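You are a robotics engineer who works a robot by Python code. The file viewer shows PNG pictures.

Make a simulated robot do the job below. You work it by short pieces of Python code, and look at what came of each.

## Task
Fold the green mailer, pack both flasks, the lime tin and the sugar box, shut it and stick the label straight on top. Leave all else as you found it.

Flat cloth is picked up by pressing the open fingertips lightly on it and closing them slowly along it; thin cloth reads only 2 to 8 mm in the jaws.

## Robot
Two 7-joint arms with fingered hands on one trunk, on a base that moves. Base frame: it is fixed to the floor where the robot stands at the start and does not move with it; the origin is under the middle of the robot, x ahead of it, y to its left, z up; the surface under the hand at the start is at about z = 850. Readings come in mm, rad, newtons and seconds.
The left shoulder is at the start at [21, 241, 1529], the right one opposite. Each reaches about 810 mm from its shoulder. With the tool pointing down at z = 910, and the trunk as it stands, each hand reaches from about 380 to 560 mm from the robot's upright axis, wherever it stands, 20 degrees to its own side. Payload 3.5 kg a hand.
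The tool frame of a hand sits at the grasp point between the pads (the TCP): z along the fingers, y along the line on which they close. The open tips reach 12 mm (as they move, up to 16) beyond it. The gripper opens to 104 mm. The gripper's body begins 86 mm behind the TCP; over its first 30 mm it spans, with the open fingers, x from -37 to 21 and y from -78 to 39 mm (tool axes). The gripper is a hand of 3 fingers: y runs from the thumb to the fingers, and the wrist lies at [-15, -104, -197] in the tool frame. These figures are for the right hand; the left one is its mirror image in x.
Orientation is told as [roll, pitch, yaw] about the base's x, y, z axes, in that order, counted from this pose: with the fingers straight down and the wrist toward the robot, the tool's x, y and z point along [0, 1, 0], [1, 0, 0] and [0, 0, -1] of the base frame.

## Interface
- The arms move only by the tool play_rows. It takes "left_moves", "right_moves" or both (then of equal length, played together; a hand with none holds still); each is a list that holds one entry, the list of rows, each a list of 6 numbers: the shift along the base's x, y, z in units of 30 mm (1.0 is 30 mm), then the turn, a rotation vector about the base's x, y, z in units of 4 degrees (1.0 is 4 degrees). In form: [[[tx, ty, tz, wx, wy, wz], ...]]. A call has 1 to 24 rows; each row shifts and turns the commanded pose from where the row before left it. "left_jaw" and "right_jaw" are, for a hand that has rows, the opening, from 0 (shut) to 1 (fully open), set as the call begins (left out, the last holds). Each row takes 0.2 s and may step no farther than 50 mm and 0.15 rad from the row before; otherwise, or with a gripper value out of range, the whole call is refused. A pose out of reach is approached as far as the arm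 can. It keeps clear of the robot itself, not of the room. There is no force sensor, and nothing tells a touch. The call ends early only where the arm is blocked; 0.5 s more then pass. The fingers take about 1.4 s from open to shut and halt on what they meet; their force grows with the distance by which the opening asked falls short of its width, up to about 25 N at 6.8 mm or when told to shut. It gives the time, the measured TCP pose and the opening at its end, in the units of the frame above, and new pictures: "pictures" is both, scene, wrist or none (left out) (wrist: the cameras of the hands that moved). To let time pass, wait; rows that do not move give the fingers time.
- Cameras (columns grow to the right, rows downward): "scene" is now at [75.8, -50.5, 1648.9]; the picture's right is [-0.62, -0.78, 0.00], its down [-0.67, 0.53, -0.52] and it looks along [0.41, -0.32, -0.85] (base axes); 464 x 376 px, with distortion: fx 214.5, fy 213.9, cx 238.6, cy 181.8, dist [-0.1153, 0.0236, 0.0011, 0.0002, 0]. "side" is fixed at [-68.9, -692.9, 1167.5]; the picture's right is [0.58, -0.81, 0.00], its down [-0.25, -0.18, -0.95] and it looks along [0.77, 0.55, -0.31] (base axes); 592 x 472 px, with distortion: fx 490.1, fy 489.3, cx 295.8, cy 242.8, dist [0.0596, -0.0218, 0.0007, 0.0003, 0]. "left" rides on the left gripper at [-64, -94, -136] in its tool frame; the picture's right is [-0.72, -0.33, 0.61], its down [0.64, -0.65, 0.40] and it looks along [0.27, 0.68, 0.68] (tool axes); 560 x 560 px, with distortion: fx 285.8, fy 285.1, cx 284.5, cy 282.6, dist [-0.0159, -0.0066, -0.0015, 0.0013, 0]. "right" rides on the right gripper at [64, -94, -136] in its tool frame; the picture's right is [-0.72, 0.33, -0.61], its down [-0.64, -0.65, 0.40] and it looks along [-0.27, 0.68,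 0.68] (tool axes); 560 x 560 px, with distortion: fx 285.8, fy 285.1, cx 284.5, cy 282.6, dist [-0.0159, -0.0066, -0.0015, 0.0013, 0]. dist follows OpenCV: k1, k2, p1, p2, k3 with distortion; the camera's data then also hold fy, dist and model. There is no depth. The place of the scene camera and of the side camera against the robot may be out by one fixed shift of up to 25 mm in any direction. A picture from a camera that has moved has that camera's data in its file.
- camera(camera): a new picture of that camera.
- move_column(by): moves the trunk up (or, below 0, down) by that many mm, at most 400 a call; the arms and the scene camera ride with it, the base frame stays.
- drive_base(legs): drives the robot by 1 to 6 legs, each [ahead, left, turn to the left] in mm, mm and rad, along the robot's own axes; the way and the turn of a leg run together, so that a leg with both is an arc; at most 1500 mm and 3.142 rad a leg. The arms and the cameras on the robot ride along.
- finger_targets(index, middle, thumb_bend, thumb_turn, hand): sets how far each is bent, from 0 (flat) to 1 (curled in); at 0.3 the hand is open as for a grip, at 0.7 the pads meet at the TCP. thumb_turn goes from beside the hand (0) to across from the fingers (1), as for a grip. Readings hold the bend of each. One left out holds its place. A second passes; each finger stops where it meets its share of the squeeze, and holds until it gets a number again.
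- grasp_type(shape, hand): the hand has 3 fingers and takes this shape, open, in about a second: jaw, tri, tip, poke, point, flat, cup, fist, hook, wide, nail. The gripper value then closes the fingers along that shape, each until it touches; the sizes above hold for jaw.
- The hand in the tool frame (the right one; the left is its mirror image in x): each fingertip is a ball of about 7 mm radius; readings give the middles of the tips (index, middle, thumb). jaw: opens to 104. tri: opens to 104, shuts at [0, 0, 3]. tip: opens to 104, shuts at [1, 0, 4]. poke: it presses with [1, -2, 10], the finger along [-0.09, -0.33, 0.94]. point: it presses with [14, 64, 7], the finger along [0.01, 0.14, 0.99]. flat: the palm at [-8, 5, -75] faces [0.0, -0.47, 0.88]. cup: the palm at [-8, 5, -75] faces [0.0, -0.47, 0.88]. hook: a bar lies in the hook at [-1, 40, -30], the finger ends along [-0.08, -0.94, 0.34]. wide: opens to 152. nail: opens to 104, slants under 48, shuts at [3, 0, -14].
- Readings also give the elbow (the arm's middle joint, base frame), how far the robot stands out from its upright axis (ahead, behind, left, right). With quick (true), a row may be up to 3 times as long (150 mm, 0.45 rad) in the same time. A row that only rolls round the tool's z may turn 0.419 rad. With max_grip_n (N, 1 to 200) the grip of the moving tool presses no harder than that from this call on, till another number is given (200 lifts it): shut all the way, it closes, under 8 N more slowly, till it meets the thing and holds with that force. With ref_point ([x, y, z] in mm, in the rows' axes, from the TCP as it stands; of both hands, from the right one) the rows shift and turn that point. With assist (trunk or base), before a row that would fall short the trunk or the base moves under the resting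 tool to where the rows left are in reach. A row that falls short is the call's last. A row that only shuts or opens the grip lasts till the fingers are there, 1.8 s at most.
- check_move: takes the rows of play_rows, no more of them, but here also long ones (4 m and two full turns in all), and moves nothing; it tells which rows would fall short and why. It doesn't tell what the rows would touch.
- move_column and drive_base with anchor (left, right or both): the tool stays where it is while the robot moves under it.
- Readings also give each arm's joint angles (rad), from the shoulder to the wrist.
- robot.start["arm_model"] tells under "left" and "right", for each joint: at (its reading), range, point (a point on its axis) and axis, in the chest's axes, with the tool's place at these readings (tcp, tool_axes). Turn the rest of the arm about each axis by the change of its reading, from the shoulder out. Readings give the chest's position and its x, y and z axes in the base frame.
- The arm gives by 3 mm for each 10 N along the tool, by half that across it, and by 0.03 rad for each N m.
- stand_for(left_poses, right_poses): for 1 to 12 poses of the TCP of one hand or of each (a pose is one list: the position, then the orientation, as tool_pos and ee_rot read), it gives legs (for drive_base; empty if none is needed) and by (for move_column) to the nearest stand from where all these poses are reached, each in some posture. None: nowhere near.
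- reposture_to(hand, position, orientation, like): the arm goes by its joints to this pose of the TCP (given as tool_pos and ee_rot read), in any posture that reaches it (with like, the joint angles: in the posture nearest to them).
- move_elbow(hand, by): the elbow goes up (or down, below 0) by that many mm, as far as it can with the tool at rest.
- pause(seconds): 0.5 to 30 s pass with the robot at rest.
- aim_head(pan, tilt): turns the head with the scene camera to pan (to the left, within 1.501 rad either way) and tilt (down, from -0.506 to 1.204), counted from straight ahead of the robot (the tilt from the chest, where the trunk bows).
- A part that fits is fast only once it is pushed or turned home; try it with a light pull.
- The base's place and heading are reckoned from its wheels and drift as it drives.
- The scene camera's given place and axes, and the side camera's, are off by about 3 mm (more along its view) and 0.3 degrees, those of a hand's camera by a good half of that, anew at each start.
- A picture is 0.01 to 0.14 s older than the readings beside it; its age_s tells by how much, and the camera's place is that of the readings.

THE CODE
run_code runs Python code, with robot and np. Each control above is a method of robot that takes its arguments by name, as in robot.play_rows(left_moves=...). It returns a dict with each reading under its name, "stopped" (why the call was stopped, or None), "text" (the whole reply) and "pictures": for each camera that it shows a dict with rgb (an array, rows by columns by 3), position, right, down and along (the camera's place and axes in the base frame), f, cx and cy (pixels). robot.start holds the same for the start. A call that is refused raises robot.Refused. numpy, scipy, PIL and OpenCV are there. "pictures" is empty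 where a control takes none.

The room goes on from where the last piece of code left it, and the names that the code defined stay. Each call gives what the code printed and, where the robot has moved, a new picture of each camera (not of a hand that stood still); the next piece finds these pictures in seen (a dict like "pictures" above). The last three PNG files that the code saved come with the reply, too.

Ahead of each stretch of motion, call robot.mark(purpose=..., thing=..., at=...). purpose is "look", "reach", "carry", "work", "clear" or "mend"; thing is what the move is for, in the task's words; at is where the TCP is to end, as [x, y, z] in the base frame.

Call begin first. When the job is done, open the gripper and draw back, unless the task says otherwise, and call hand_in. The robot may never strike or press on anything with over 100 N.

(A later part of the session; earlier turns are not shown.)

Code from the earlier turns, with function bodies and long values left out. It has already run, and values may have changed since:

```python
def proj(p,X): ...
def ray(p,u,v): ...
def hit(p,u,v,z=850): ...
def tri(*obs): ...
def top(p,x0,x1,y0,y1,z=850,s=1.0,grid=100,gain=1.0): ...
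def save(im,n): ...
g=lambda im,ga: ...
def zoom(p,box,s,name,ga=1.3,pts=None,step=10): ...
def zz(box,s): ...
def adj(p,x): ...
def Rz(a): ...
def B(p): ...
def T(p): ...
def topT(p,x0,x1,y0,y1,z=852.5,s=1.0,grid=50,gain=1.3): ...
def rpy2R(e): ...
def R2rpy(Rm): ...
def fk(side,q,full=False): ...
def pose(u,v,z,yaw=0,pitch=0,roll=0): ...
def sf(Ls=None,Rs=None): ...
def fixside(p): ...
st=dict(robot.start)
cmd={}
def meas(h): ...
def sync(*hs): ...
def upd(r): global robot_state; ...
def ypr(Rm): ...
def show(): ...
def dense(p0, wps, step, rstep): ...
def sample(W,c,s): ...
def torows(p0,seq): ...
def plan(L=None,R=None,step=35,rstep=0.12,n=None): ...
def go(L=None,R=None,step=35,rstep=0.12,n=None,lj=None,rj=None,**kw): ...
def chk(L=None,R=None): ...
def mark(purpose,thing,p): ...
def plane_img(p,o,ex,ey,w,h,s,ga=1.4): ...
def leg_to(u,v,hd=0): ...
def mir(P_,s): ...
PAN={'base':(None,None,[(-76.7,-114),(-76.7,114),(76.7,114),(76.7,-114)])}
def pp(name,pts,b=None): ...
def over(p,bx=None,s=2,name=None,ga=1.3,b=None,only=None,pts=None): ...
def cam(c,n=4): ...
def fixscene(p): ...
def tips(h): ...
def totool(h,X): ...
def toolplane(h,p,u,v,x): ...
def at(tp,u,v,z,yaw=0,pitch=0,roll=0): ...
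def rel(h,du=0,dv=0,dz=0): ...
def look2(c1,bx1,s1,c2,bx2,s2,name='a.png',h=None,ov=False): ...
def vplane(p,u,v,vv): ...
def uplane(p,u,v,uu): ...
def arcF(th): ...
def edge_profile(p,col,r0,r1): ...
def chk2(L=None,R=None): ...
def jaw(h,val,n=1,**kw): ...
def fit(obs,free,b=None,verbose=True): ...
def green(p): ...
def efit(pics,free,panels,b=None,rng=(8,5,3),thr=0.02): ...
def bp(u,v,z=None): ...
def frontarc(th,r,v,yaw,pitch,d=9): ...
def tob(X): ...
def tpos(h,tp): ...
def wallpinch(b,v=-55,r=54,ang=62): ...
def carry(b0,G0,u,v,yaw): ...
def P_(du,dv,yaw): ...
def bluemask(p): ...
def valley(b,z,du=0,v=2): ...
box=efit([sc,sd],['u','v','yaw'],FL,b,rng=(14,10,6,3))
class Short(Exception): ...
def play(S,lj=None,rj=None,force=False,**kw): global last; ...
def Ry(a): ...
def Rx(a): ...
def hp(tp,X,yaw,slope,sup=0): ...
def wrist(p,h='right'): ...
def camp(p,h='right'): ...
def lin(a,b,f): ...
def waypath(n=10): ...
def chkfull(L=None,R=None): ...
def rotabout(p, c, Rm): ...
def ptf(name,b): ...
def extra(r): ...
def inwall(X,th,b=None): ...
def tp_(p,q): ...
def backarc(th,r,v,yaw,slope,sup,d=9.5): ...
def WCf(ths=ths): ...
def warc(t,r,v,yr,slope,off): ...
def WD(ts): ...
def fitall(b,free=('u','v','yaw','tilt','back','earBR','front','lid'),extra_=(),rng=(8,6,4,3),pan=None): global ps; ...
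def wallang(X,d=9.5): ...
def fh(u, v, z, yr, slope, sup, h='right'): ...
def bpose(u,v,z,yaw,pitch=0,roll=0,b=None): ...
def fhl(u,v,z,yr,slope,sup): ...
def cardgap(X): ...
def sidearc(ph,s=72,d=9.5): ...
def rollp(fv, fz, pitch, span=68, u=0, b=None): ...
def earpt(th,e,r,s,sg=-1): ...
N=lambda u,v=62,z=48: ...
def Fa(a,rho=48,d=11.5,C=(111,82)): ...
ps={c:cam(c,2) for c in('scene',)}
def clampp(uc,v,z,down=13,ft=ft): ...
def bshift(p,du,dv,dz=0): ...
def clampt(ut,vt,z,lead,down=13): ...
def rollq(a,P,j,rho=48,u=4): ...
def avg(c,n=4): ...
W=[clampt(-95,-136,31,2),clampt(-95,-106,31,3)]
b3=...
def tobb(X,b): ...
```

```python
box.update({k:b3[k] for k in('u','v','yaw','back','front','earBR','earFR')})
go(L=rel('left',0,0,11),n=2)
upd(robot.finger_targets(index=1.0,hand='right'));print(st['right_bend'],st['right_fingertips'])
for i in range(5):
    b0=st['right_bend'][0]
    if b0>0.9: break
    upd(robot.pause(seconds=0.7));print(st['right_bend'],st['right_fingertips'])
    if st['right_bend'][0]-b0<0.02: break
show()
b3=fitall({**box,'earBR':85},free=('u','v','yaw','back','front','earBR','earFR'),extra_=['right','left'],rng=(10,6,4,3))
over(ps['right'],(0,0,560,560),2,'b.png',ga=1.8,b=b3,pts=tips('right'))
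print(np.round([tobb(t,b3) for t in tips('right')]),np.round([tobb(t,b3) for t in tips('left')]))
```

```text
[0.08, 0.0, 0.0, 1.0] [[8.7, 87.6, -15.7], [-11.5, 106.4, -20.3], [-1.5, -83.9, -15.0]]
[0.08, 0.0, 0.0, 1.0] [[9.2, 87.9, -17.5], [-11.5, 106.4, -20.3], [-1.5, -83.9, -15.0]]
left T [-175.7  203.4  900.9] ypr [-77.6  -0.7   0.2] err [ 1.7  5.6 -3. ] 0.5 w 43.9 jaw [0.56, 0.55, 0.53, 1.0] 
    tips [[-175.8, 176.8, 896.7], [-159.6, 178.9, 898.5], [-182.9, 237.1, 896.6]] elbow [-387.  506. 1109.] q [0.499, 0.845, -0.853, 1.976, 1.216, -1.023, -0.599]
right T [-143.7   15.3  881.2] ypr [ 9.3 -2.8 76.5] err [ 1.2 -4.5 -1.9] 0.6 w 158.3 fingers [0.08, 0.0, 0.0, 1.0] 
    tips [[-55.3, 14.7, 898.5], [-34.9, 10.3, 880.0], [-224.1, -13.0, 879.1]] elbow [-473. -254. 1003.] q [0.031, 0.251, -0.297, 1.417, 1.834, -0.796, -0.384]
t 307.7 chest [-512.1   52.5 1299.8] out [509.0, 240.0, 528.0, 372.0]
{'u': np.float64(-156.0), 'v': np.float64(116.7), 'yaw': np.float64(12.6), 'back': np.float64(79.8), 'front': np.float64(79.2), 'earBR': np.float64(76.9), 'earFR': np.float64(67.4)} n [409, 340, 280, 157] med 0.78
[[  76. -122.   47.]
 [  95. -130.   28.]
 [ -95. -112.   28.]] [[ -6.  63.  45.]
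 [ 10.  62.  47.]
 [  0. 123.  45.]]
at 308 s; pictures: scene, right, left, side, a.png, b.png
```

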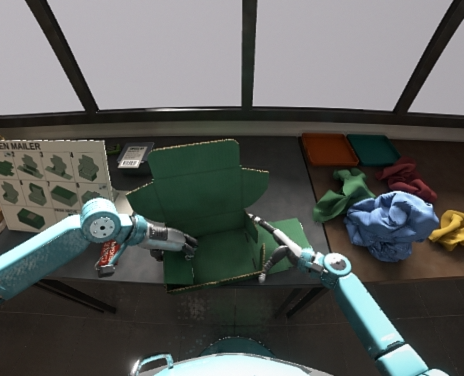

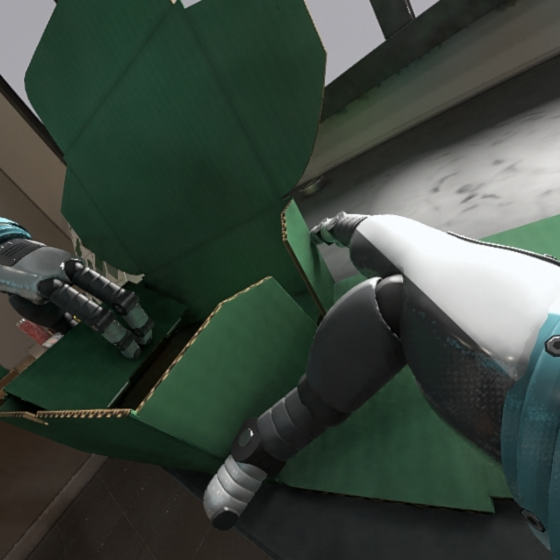

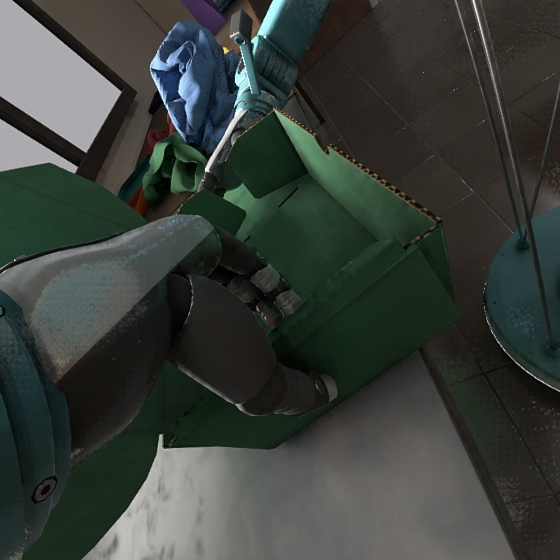

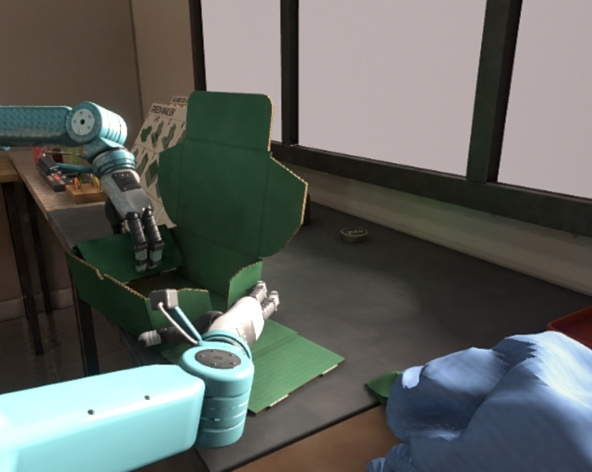

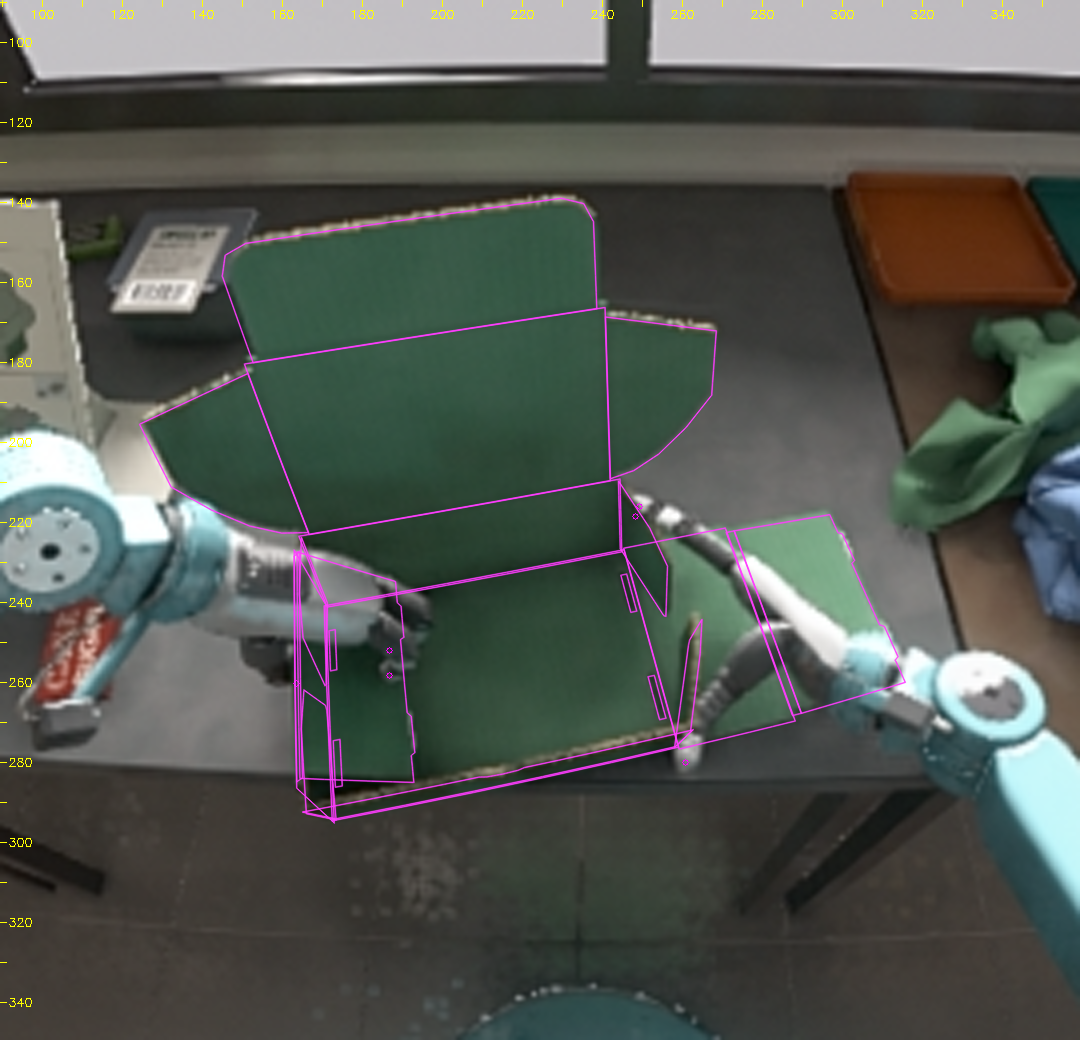

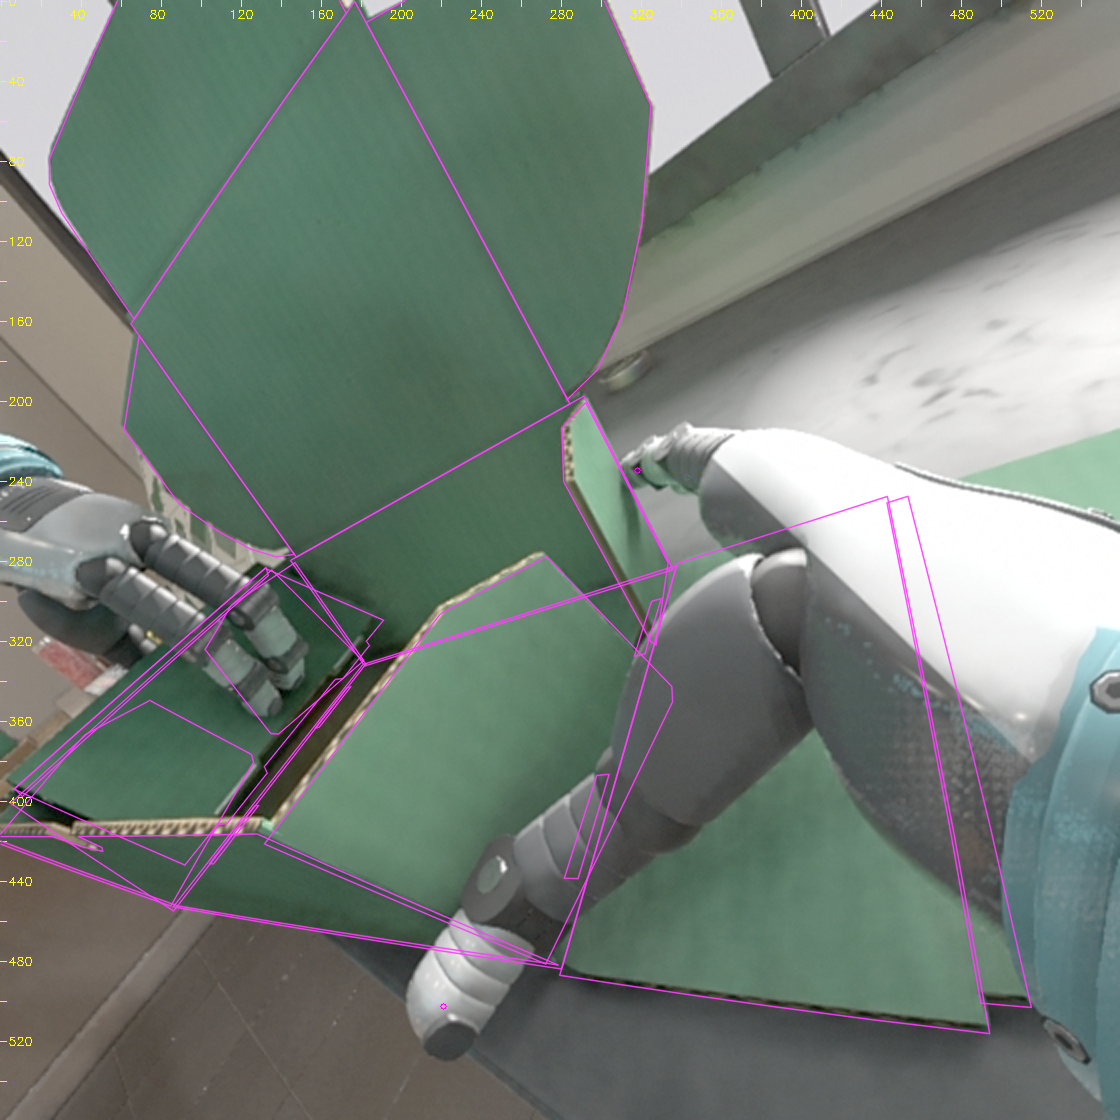

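```python
box.update({k:b3[k] for k in('u','v','yaw','back','front','earBR','earFR')})
ps={c:cam(c,6) for c in('scene','side')}
a=over(ps['scene'],(240,200,330,295),10,None,1.8,only=['front','earFR','back','earBR','base'],pts=tips('right'))
b=zoom(ps['scene'],(240,200,330,295),10,None,1.8)
save(np.hstack([a,b]),'a.png')
a=over(ps['side'],(120,270,290,400),6,None,1.8,only=['front','earFR','back','earBR'],pts=tips('right'))
b=zoom(ps['side'],(120,270,290,400),6,None,1.8)
save(np.hstack([a,b]),'b.png')
```

```text
at 308 s; pictures: a.png
```

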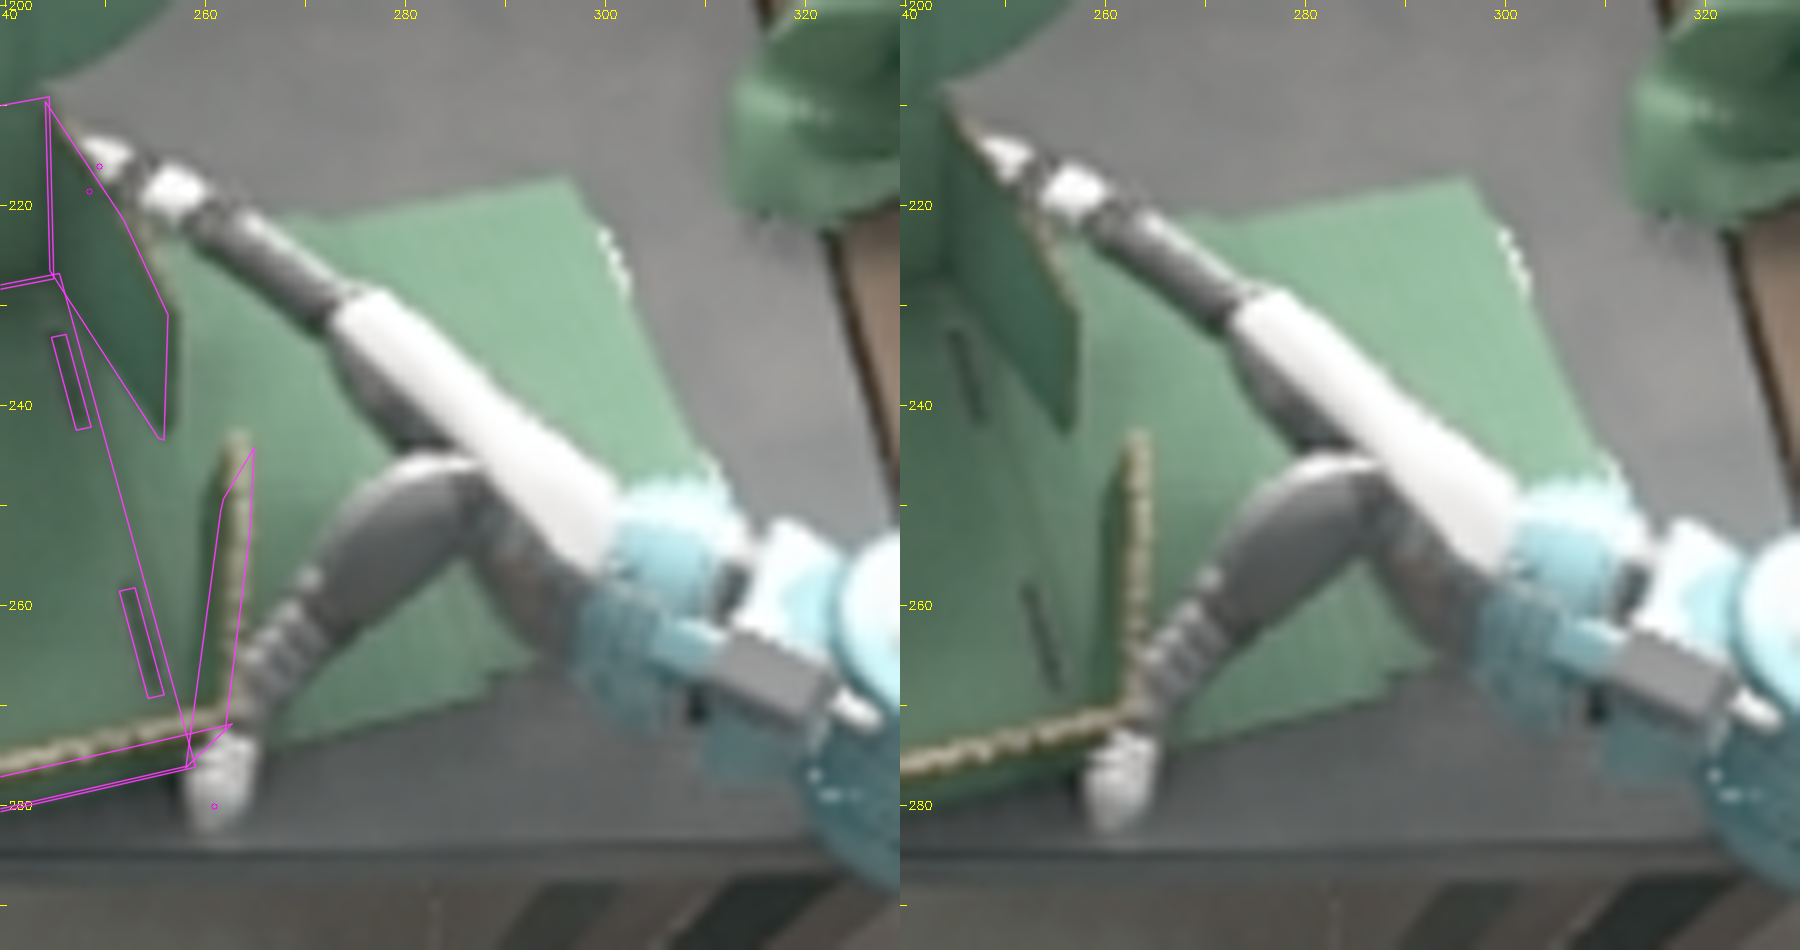

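```python
go(L=bshift(cmd['left'],0,-1.5,-3),n=2,lj=0.47)
print(st['right_bend'],st['right_fingertips'])
th=tips('right')[2]
go(R=rotabout(cmd['right'],th,Rz(np.radians(-2.2))),n=5)
show();print(st['right_fingertips'])
b3=fitall({**box,'back':84,'front':84},free=('u','v','yaw','back','front','earBR','earFR'),extra_=['right','left'],rng=(10,6,4,3))
over(ps['right'],(0,0,560,560),2,'b.png',ga=1.8,b=b3,pts=tips('right'))
print(np.round([tobb(t,b3) for t in tips('right')]),np.round([tobb(t,b3) for t in tips('left')]))
```

```text
[0.09, 0.0, 0.0, 1.0] [[10.5, 87.8, -16.0], [-11.5, 106.4, -20.3], [-1.5, -83.9, -15.0]]
left T [-174.5  198.3  899.3] ypr [-77.7  -0.7   0.2] err [ 2.6  1.9 -1.6] 0.4 w 49.7 jaw [0.57, 0.55, 0.48, 1.0] 
    tips [[-175.1, 173.2, 897.0], [-157.6, 175.4, 894.7], [-181.5, 238.6, 895.4]] elbow [-383.  503. 1104.] q [0.503, 0.833, -0.86, 1.967, 1.21, -1.025, -0.599]
right T [-142.6   15.1  881.6] ypr [ 7.1 -2.8 76.7] err [ 1.2 -1.7 -1.5] 0.5 w 155.6 fingers [0.1, 0.0, 0.0, 1.0] 
    tips [[-56.0, 14.1, 899.4], [-34.1, 6.0, 880.2], [-224.0, -10.1, 879.6]] elbow [-480. -252. 1004.] q [0.007, 0.244, -0.288, 1.443, 1.827, -0.761, -0.377]
t 310.0 chest [-512.1   52.6 1299.8] out [510.0, 240.0, 525.0, 369.0]
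[[10.6, 86.6, -14.5], [-11.5, 106.4, -20.3], [-1.5, -83.9, -15.0]]
{'u': np.float64(-157.0), 'v': np.float64(120.5), 'yaw': np.float64(12.9), 'back': np.float64(79.3), 'front': np.float64(79.9), 'earBR': np.float64(644.2), 'earFR': np.float64(64.3)} n [389, 356, 306, 190] med 0.91
[[  75. -126.   48.]
 [  94. -139.   29.]
 [ -95. -112.   28.]] [[ -6.  55.  45.]
 [ 12.  54.  43.]
 [  3. 121.  44.]]
at 310 s; pictures: scene, left, side, a.png, b.png
```

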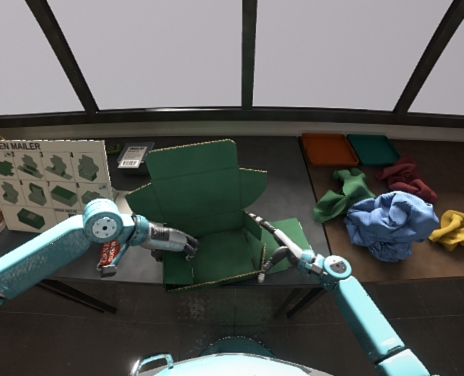

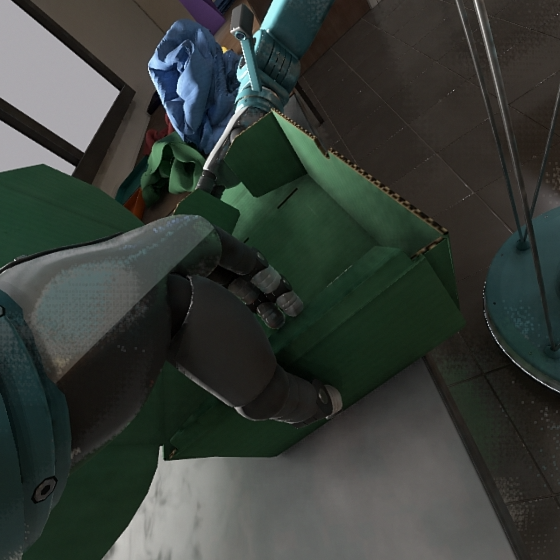

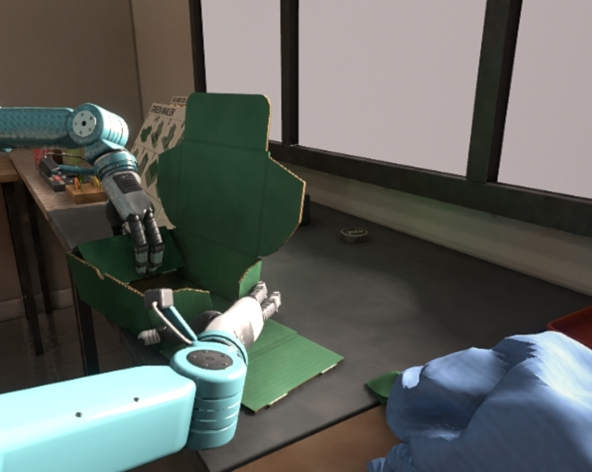

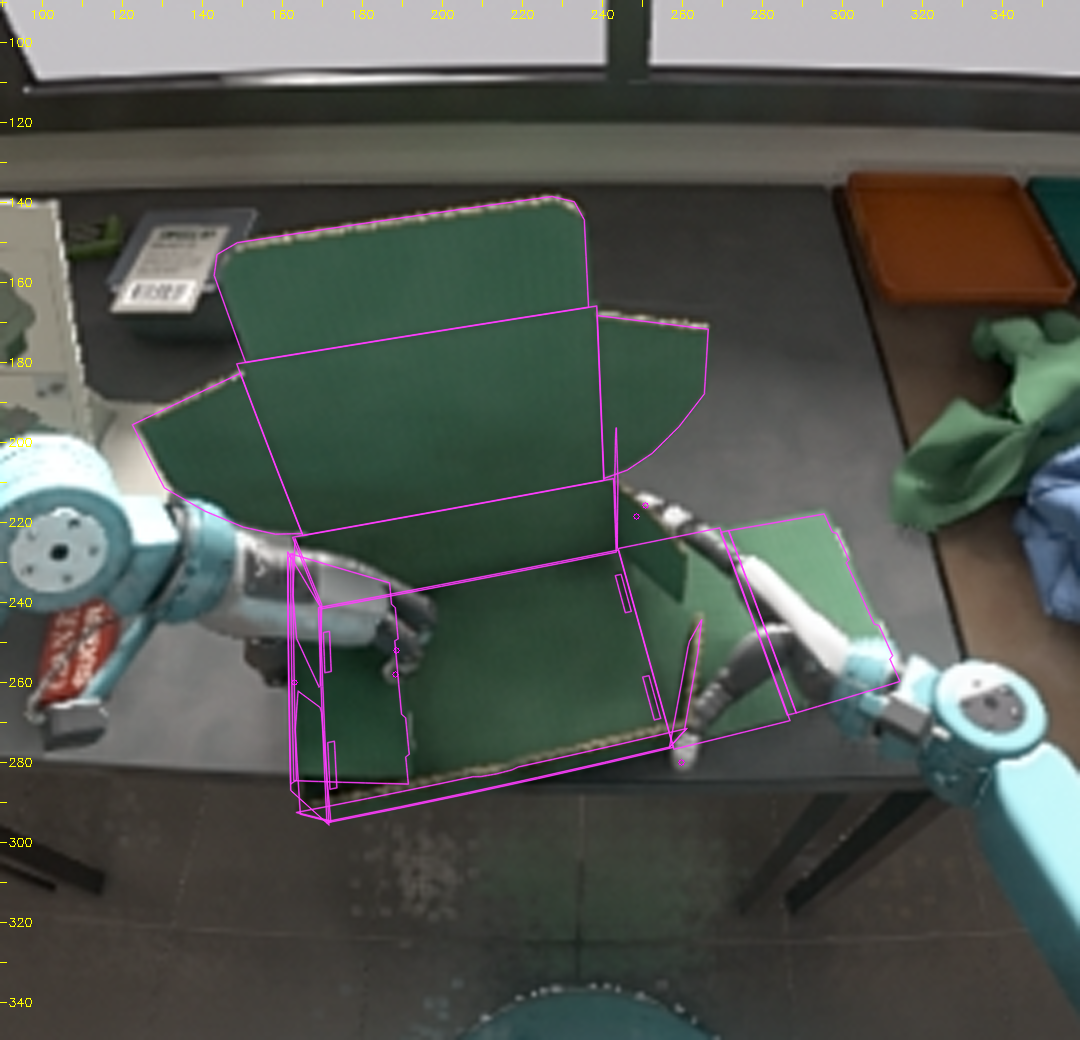

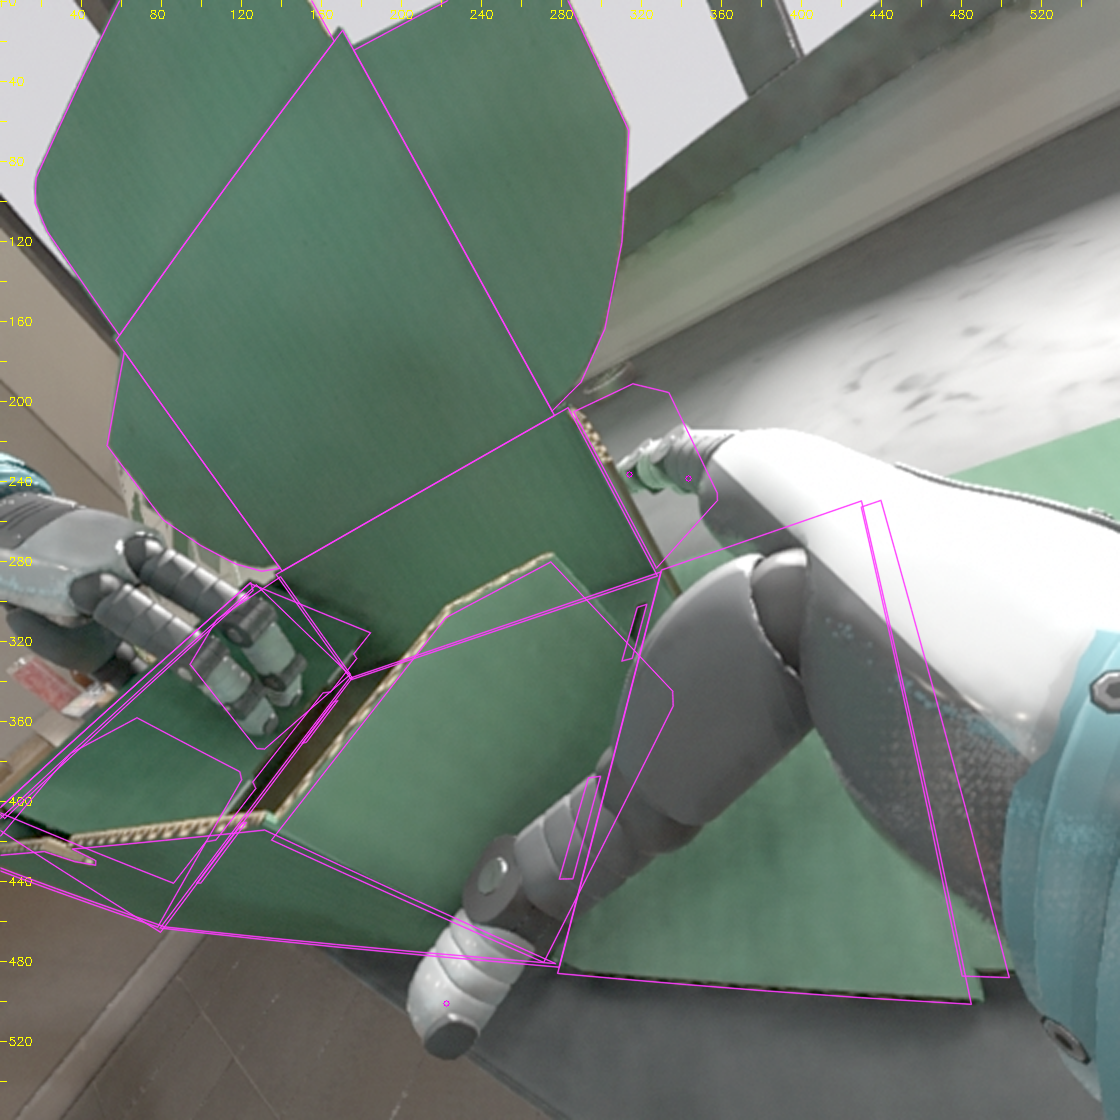

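```python
import inspect
box.update(u=-157,v=120.5,yaw=12.9,front=80,back=79)
show()
ps={c:cam(c,3) for c in('scene','side')}
for c in ('left','right'): ps[c]=robot.camera(camera=c)['pictures'][c]
over(ps['scene'],(90,90,360,350),4,'a.png',pts=np.vstack([tips('left'),tips('right')]))
save(np.hstack([g(ps['left']['rgb'],1.3),g(ps['right']['rgb'],1.3)]),'b.png')
zoom(ps['side'],(0,0,592,472),2,'c.png')
print(PAN)
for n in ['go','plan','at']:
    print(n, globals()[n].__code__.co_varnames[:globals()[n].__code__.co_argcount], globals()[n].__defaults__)
```

```text
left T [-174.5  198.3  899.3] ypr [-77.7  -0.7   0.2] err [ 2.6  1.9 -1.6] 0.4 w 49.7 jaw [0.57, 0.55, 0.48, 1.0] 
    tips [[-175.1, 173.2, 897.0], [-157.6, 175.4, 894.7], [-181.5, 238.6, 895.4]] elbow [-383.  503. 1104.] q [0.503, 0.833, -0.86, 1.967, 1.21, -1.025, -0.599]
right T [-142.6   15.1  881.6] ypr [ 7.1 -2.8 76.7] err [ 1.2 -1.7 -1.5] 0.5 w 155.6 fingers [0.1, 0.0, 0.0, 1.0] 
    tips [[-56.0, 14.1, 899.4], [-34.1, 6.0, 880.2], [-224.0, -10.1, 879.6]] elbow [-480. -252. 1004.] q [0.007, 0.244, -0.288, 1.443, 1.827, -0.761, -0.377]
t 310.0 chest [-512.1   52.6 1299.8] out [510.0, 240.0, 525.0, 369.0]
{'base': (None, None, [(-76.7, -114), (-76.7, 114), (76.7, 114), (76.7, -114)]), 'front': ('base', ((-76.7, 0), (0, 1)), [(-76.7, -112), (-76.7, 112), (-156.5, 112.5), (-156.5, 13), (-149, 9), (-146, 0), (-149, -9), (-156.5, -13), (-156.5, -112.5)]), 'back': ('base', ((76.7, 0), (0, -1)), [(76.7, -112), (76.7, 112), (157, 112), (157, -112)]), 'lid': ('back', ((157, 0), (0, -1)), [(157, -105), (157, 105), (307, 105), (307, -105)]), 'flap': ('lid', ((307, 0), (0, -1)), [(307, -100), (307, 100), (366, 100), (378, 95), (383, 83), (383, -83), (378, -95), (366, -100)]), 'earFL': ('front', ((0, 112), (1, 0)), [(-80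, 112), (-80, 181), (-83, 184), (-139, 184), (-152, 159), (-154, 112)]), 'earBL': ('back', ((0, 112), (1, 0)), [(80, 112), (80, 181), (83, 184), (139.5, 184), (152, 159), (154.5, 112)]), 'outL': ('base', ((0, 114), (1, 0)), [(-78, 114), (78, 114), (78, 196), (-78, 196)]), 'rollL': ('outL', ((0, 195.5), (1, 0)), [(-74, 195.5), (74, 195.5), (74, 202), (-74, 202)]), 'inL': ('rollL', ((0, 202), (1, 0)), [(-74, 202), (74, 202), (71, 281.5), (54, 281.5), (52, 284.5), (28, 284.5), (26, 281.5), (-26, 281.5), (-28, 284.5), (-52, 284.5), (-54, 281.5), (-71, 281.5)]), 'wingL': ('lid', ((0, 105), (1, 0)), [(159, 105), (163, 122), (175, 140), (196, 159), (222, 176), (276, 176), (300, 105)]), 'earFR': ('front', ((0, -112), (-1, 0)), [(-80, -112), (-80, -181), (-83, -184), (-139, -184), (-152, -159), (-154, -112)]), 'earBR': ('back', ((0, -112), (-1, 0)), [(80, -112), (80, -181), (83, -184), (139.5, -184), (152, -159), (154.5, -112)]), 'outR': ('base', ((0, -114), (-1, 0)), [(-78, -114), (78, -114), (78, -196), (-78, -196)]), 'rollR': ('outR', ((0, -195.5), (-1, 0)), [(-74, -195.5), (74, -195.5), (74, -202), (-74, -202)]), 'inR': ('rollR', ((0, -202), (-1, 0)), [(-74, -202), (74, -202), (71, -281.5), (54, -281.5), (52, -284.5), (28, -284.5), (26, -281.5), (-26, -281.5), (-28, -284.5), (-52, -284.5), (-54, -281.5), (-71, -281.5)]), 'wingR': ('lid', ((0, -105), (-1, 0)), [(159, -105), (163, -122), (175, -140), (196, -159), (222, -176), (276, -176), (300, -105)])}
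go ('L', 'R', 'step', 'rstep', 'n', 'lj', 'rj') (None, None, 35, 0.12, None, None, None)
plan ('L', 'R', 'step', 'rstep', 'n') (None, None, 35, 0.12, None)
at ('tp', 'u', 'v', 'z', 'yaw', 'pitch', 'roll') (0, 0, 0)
at 310 s; pictures: a.png, b.png, c.png
```

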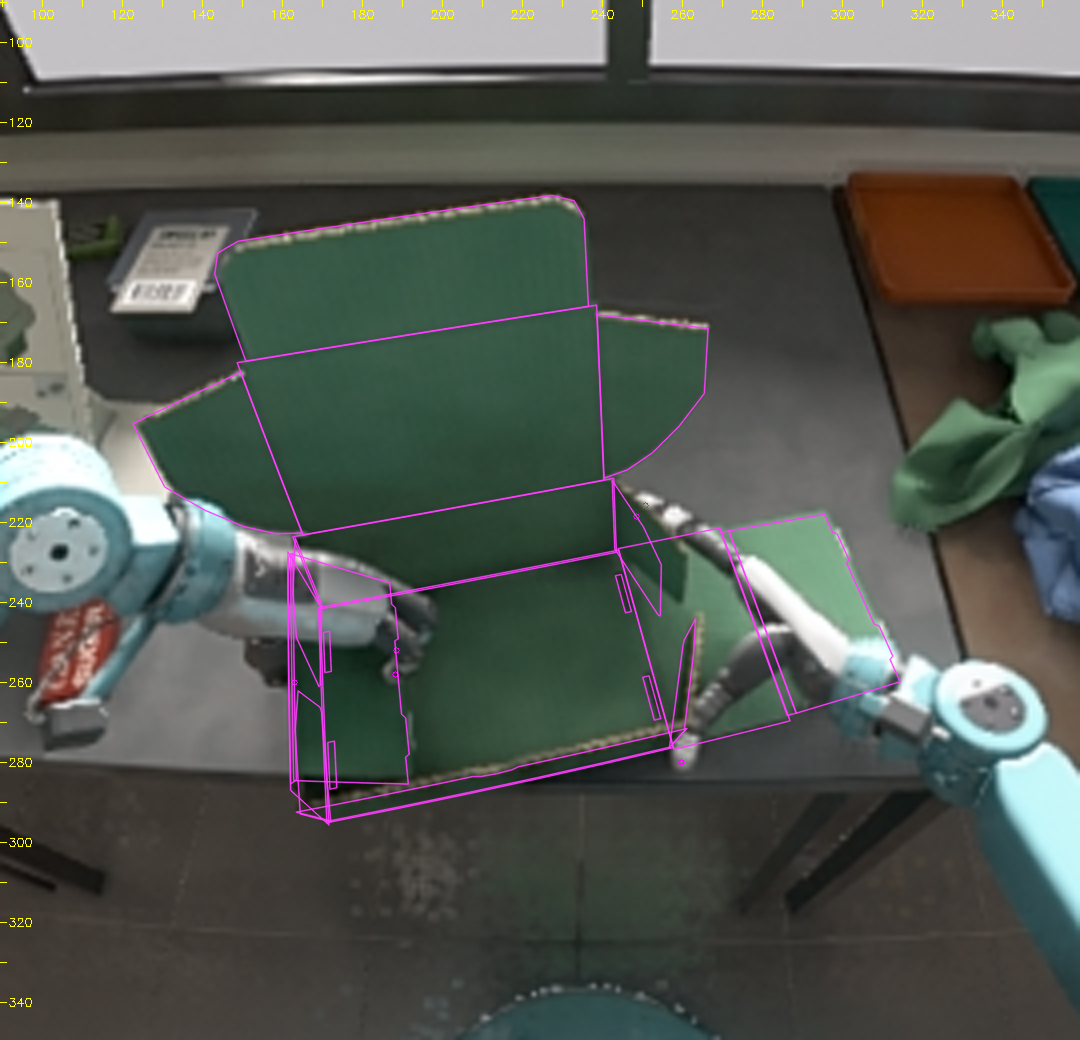

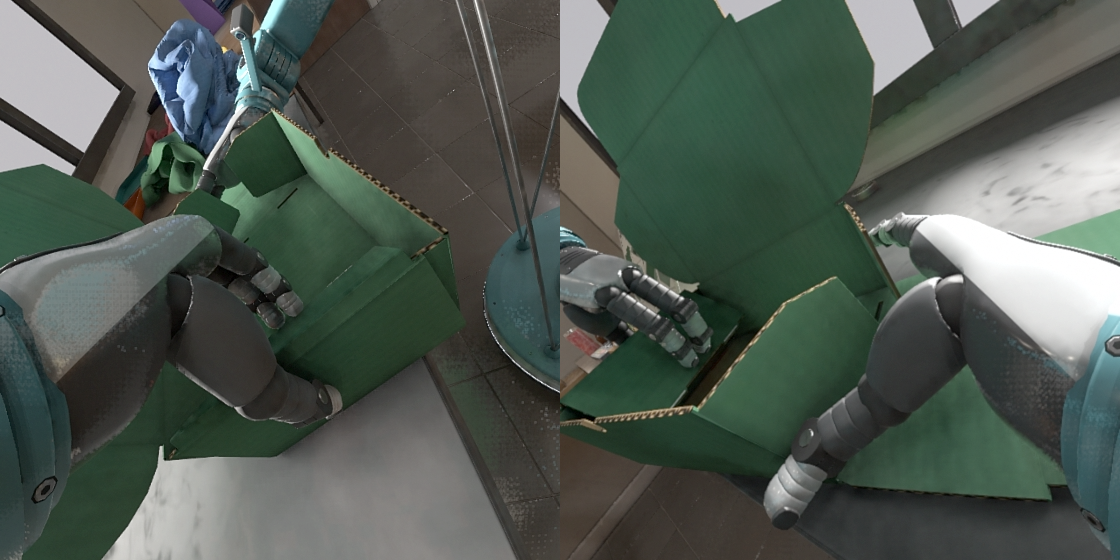

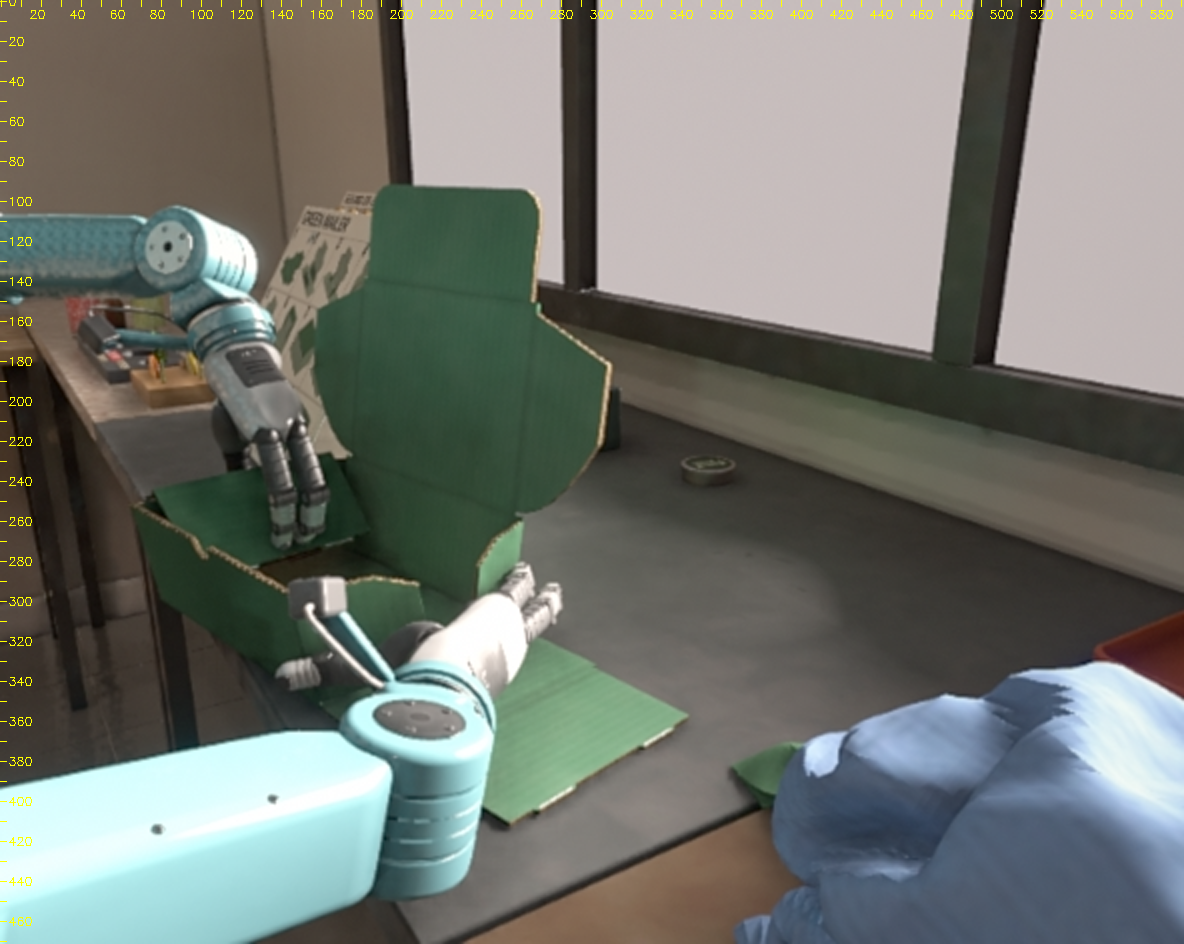

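```python
hov=bpose(0,-134,968,0)
p1=bshift(cmd['right'],0,-45,8)
mid=bpose(-4,-172,945,-3,0,42)
print(ypr(mid[1]),ypr(cmd['right'][1]),ypr(hov[1]))
print(chkfull(R=[p1,mid,hov]))
S=plan(R=[p1,mid,hov]);print(len(S['right']))
for p in S['right']:
    print([tobb(tp_(p,q),box).round().tolist() for q in([6,59,3],[-11,59,4],[0,-60,2])],tobb(camp(p),box).round(),wrist(p).round())
```

```text
[ 9.9  0.  42. ] [ 6.83031843 -3.02998686 76.98487102] [12.9  0.   0. ]
every row is in reach
13
[[48.0, -139.0, 46.0], [49.0, -142.0, 29.0], [-70.0, -129.0, 34.0]] [-121. -244.  125.] [-218. -222.  913.]
[[49.0, -153.0, 54.0], [50.0, -157.0, 37.0], [-69.0, -144.0, 43.0]] [-119. -253.  143.] [-213. -234.  937.]
[[51.0, -156.0, 63.0], [51.0, -162.0, 47.0], [-68.0, -149.0, 53.0]] [-115. -246.  166.] [-210. -233.  970.]
[[52.0, -159.0, 72.0], [52.0, -167.0, 57.0], [-67.0, -154.0, 64.0]] [-111. -238.  188.] [-207. -229. 1002.]
[[53.0, -163.0, 81.0], [53.0, -172.0, 67.0], [-66.0, -159.0, 74.0]] [-107. -228.  208.] [-204. -222. 1033.]
[[54.0, -166.0, 90.0], [54.0, -177.0, 77.0], [-65.0, -164.0, 85.0]] [-103. -218.  226.] [-202. -214. 1063.]
[[55.0, -166.0, 96.0], [55.0, -179.0, 85.0], [-64.0, -166.0, 93.0]] [-100. -203.  240.] [-201. -199. 1088.]
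[[56.0, -160.0, 99.0], [56.0, -173.0, 89.0], [-63.0, -160.0, 97.0]] [ -98. -181.  247.] [-204. -177. 1106.]
[[57.0, -153.0, 102.0], [56.0, -168.0, 94.0], [-62.0, -155.0, 100.0]] [ -97. -158.  252.] [-208. -153. 1123.]
[[57.0, -147.0, 105.0], [57.0, -162.0, 98.0], [-62.0, -150.0, 103.0]] [ -96. -136.  255.] [-212. -128. 1137.]
[[58.0, -140.0, 108.0], [58.0, -157.0, 103.0], [-61.0, -145.0, 107.0]] [ -95. -113.  256.] [-216. -102. 1149.]
[[58.0, -134.0, 111.0], [58.0, -151.0, 108.0], [-61.0, -139.0, 111.0]] [-95. -91. 255.] [-220.  -75. 1158.]
[[59.0, -128.0, 113.0], [59.0, -145.0, 112.0], [-60.0, -134.0, 114.0]] [-94. -70. 252.] [-225.  -48. 1165.]
at 310 s; pictures: scene, side
```

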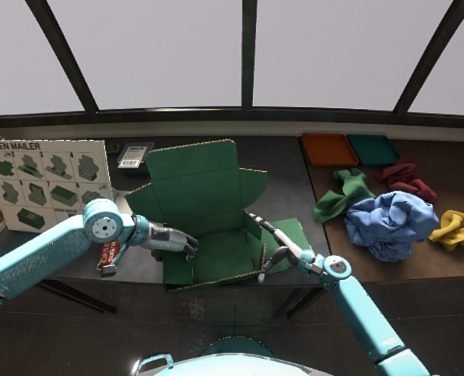

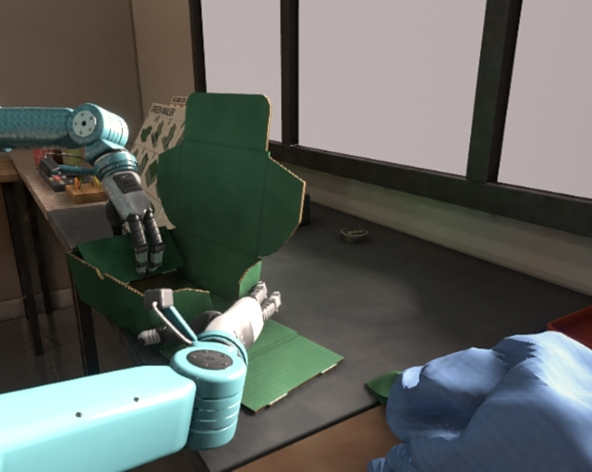

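```python
mark('mend','green mailer front and back walls',hov)
go(R=p1,rj=1.0,max_grip_n=25)
print(st['right_shape'],st['right_fingertips'],st['right_width'])
go(R=[mid,hov],rj=0.68)
show();print(st['right_fingertips'])
b1=fitall(box,('u','v','yaw','back','earBR','earFR','front','lid'),extra_=['right','left'])
print({k:round(float(v),1) for k,v in b1.items()})
over(ps['right'],None,2,'b.png',b=b1,pts=tips('right'))
over(ps['side'],(60,180,360,420),3,'c.png',b=b1,pts=tips('right'))
```

```text
wide [[6.9, 86.1, -17.5], [-10.7, 93.8, -16.5], [-1.3, -84.6, -14.6]] 149.9
left T [-176.   197.   899.8] ypr [-77.8  -0.9   0.2] err [ 1.   0.7 -1.1] 0.2 w 45.1 jaw [0.56, 0.55, 0.49, 1.0] 
    tips [[-176.4, 172.3, 895.5], [-159.1, 173.9, 896.5], [-183.4, 233.1, 896.4]] elbow [-382.  501. 1106.] q [0.501, 0.829, -0.857, 1.969, 1.211, -1.025, -0.597]
right T [-126.5   -9.1  965.5] ypr [13.1 -0.1 -0.3] err [ 0.6  1.  -2.5] 0.4 w 95.8 wide [0.31, 0.31, 0.35, 0.97] 
    tips [[-72.5, 10.0, 962.7], [-67.1, -6.8, 961.9], [-183.6, -22.1, 964.1]] elbow [-349. -266. 1042.] q [0.51, 0.342, -0.864, 2.14, 0.147, -1.651, 0.749]
t 313.8 chest [-512.    52.5 1299.6] out [486.0, 240.0, 524.0, 390.0]
[[6.5, 56.9, 2.9], [-11.1, 58.4, 3.8], [0.3, -58.6, 1.3]]
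{'u': np.float64(-156.1), 'v': np.float64(111.5), 'yaw': np.float64(13.6), 'back': np.float64(76.6), 'earBR': np.float64(74.2), 'earFR': np.float64(407.1), 'front': np.float64(80.5), 'lid': np.float64(6.8)} n [364, 142, 109, 216] med 0.75
{'u': -156.1, 'v': 111.5, 'yaw': 13.6, 'z': 852.5, 'front': 80.5, 'back': 76.6, 'lid': 6.8, 'flap': 0.0, 'earFL': 90.0, 'earBL': 90.0, 'outL': 89.0, 'rollL': 45.0, 'inL': 92.0, 'wingL': 0.0, 'earFR': 407.1, 'earBR': 74.2, 'outR': 0.0, 'rollR': 0.0, 'inR': 0.0, 'wingR': 0.0, 'tilt': 0.0}
at 314 s; pictures: scene, right, left, side, a.png, b.png, c.png
```

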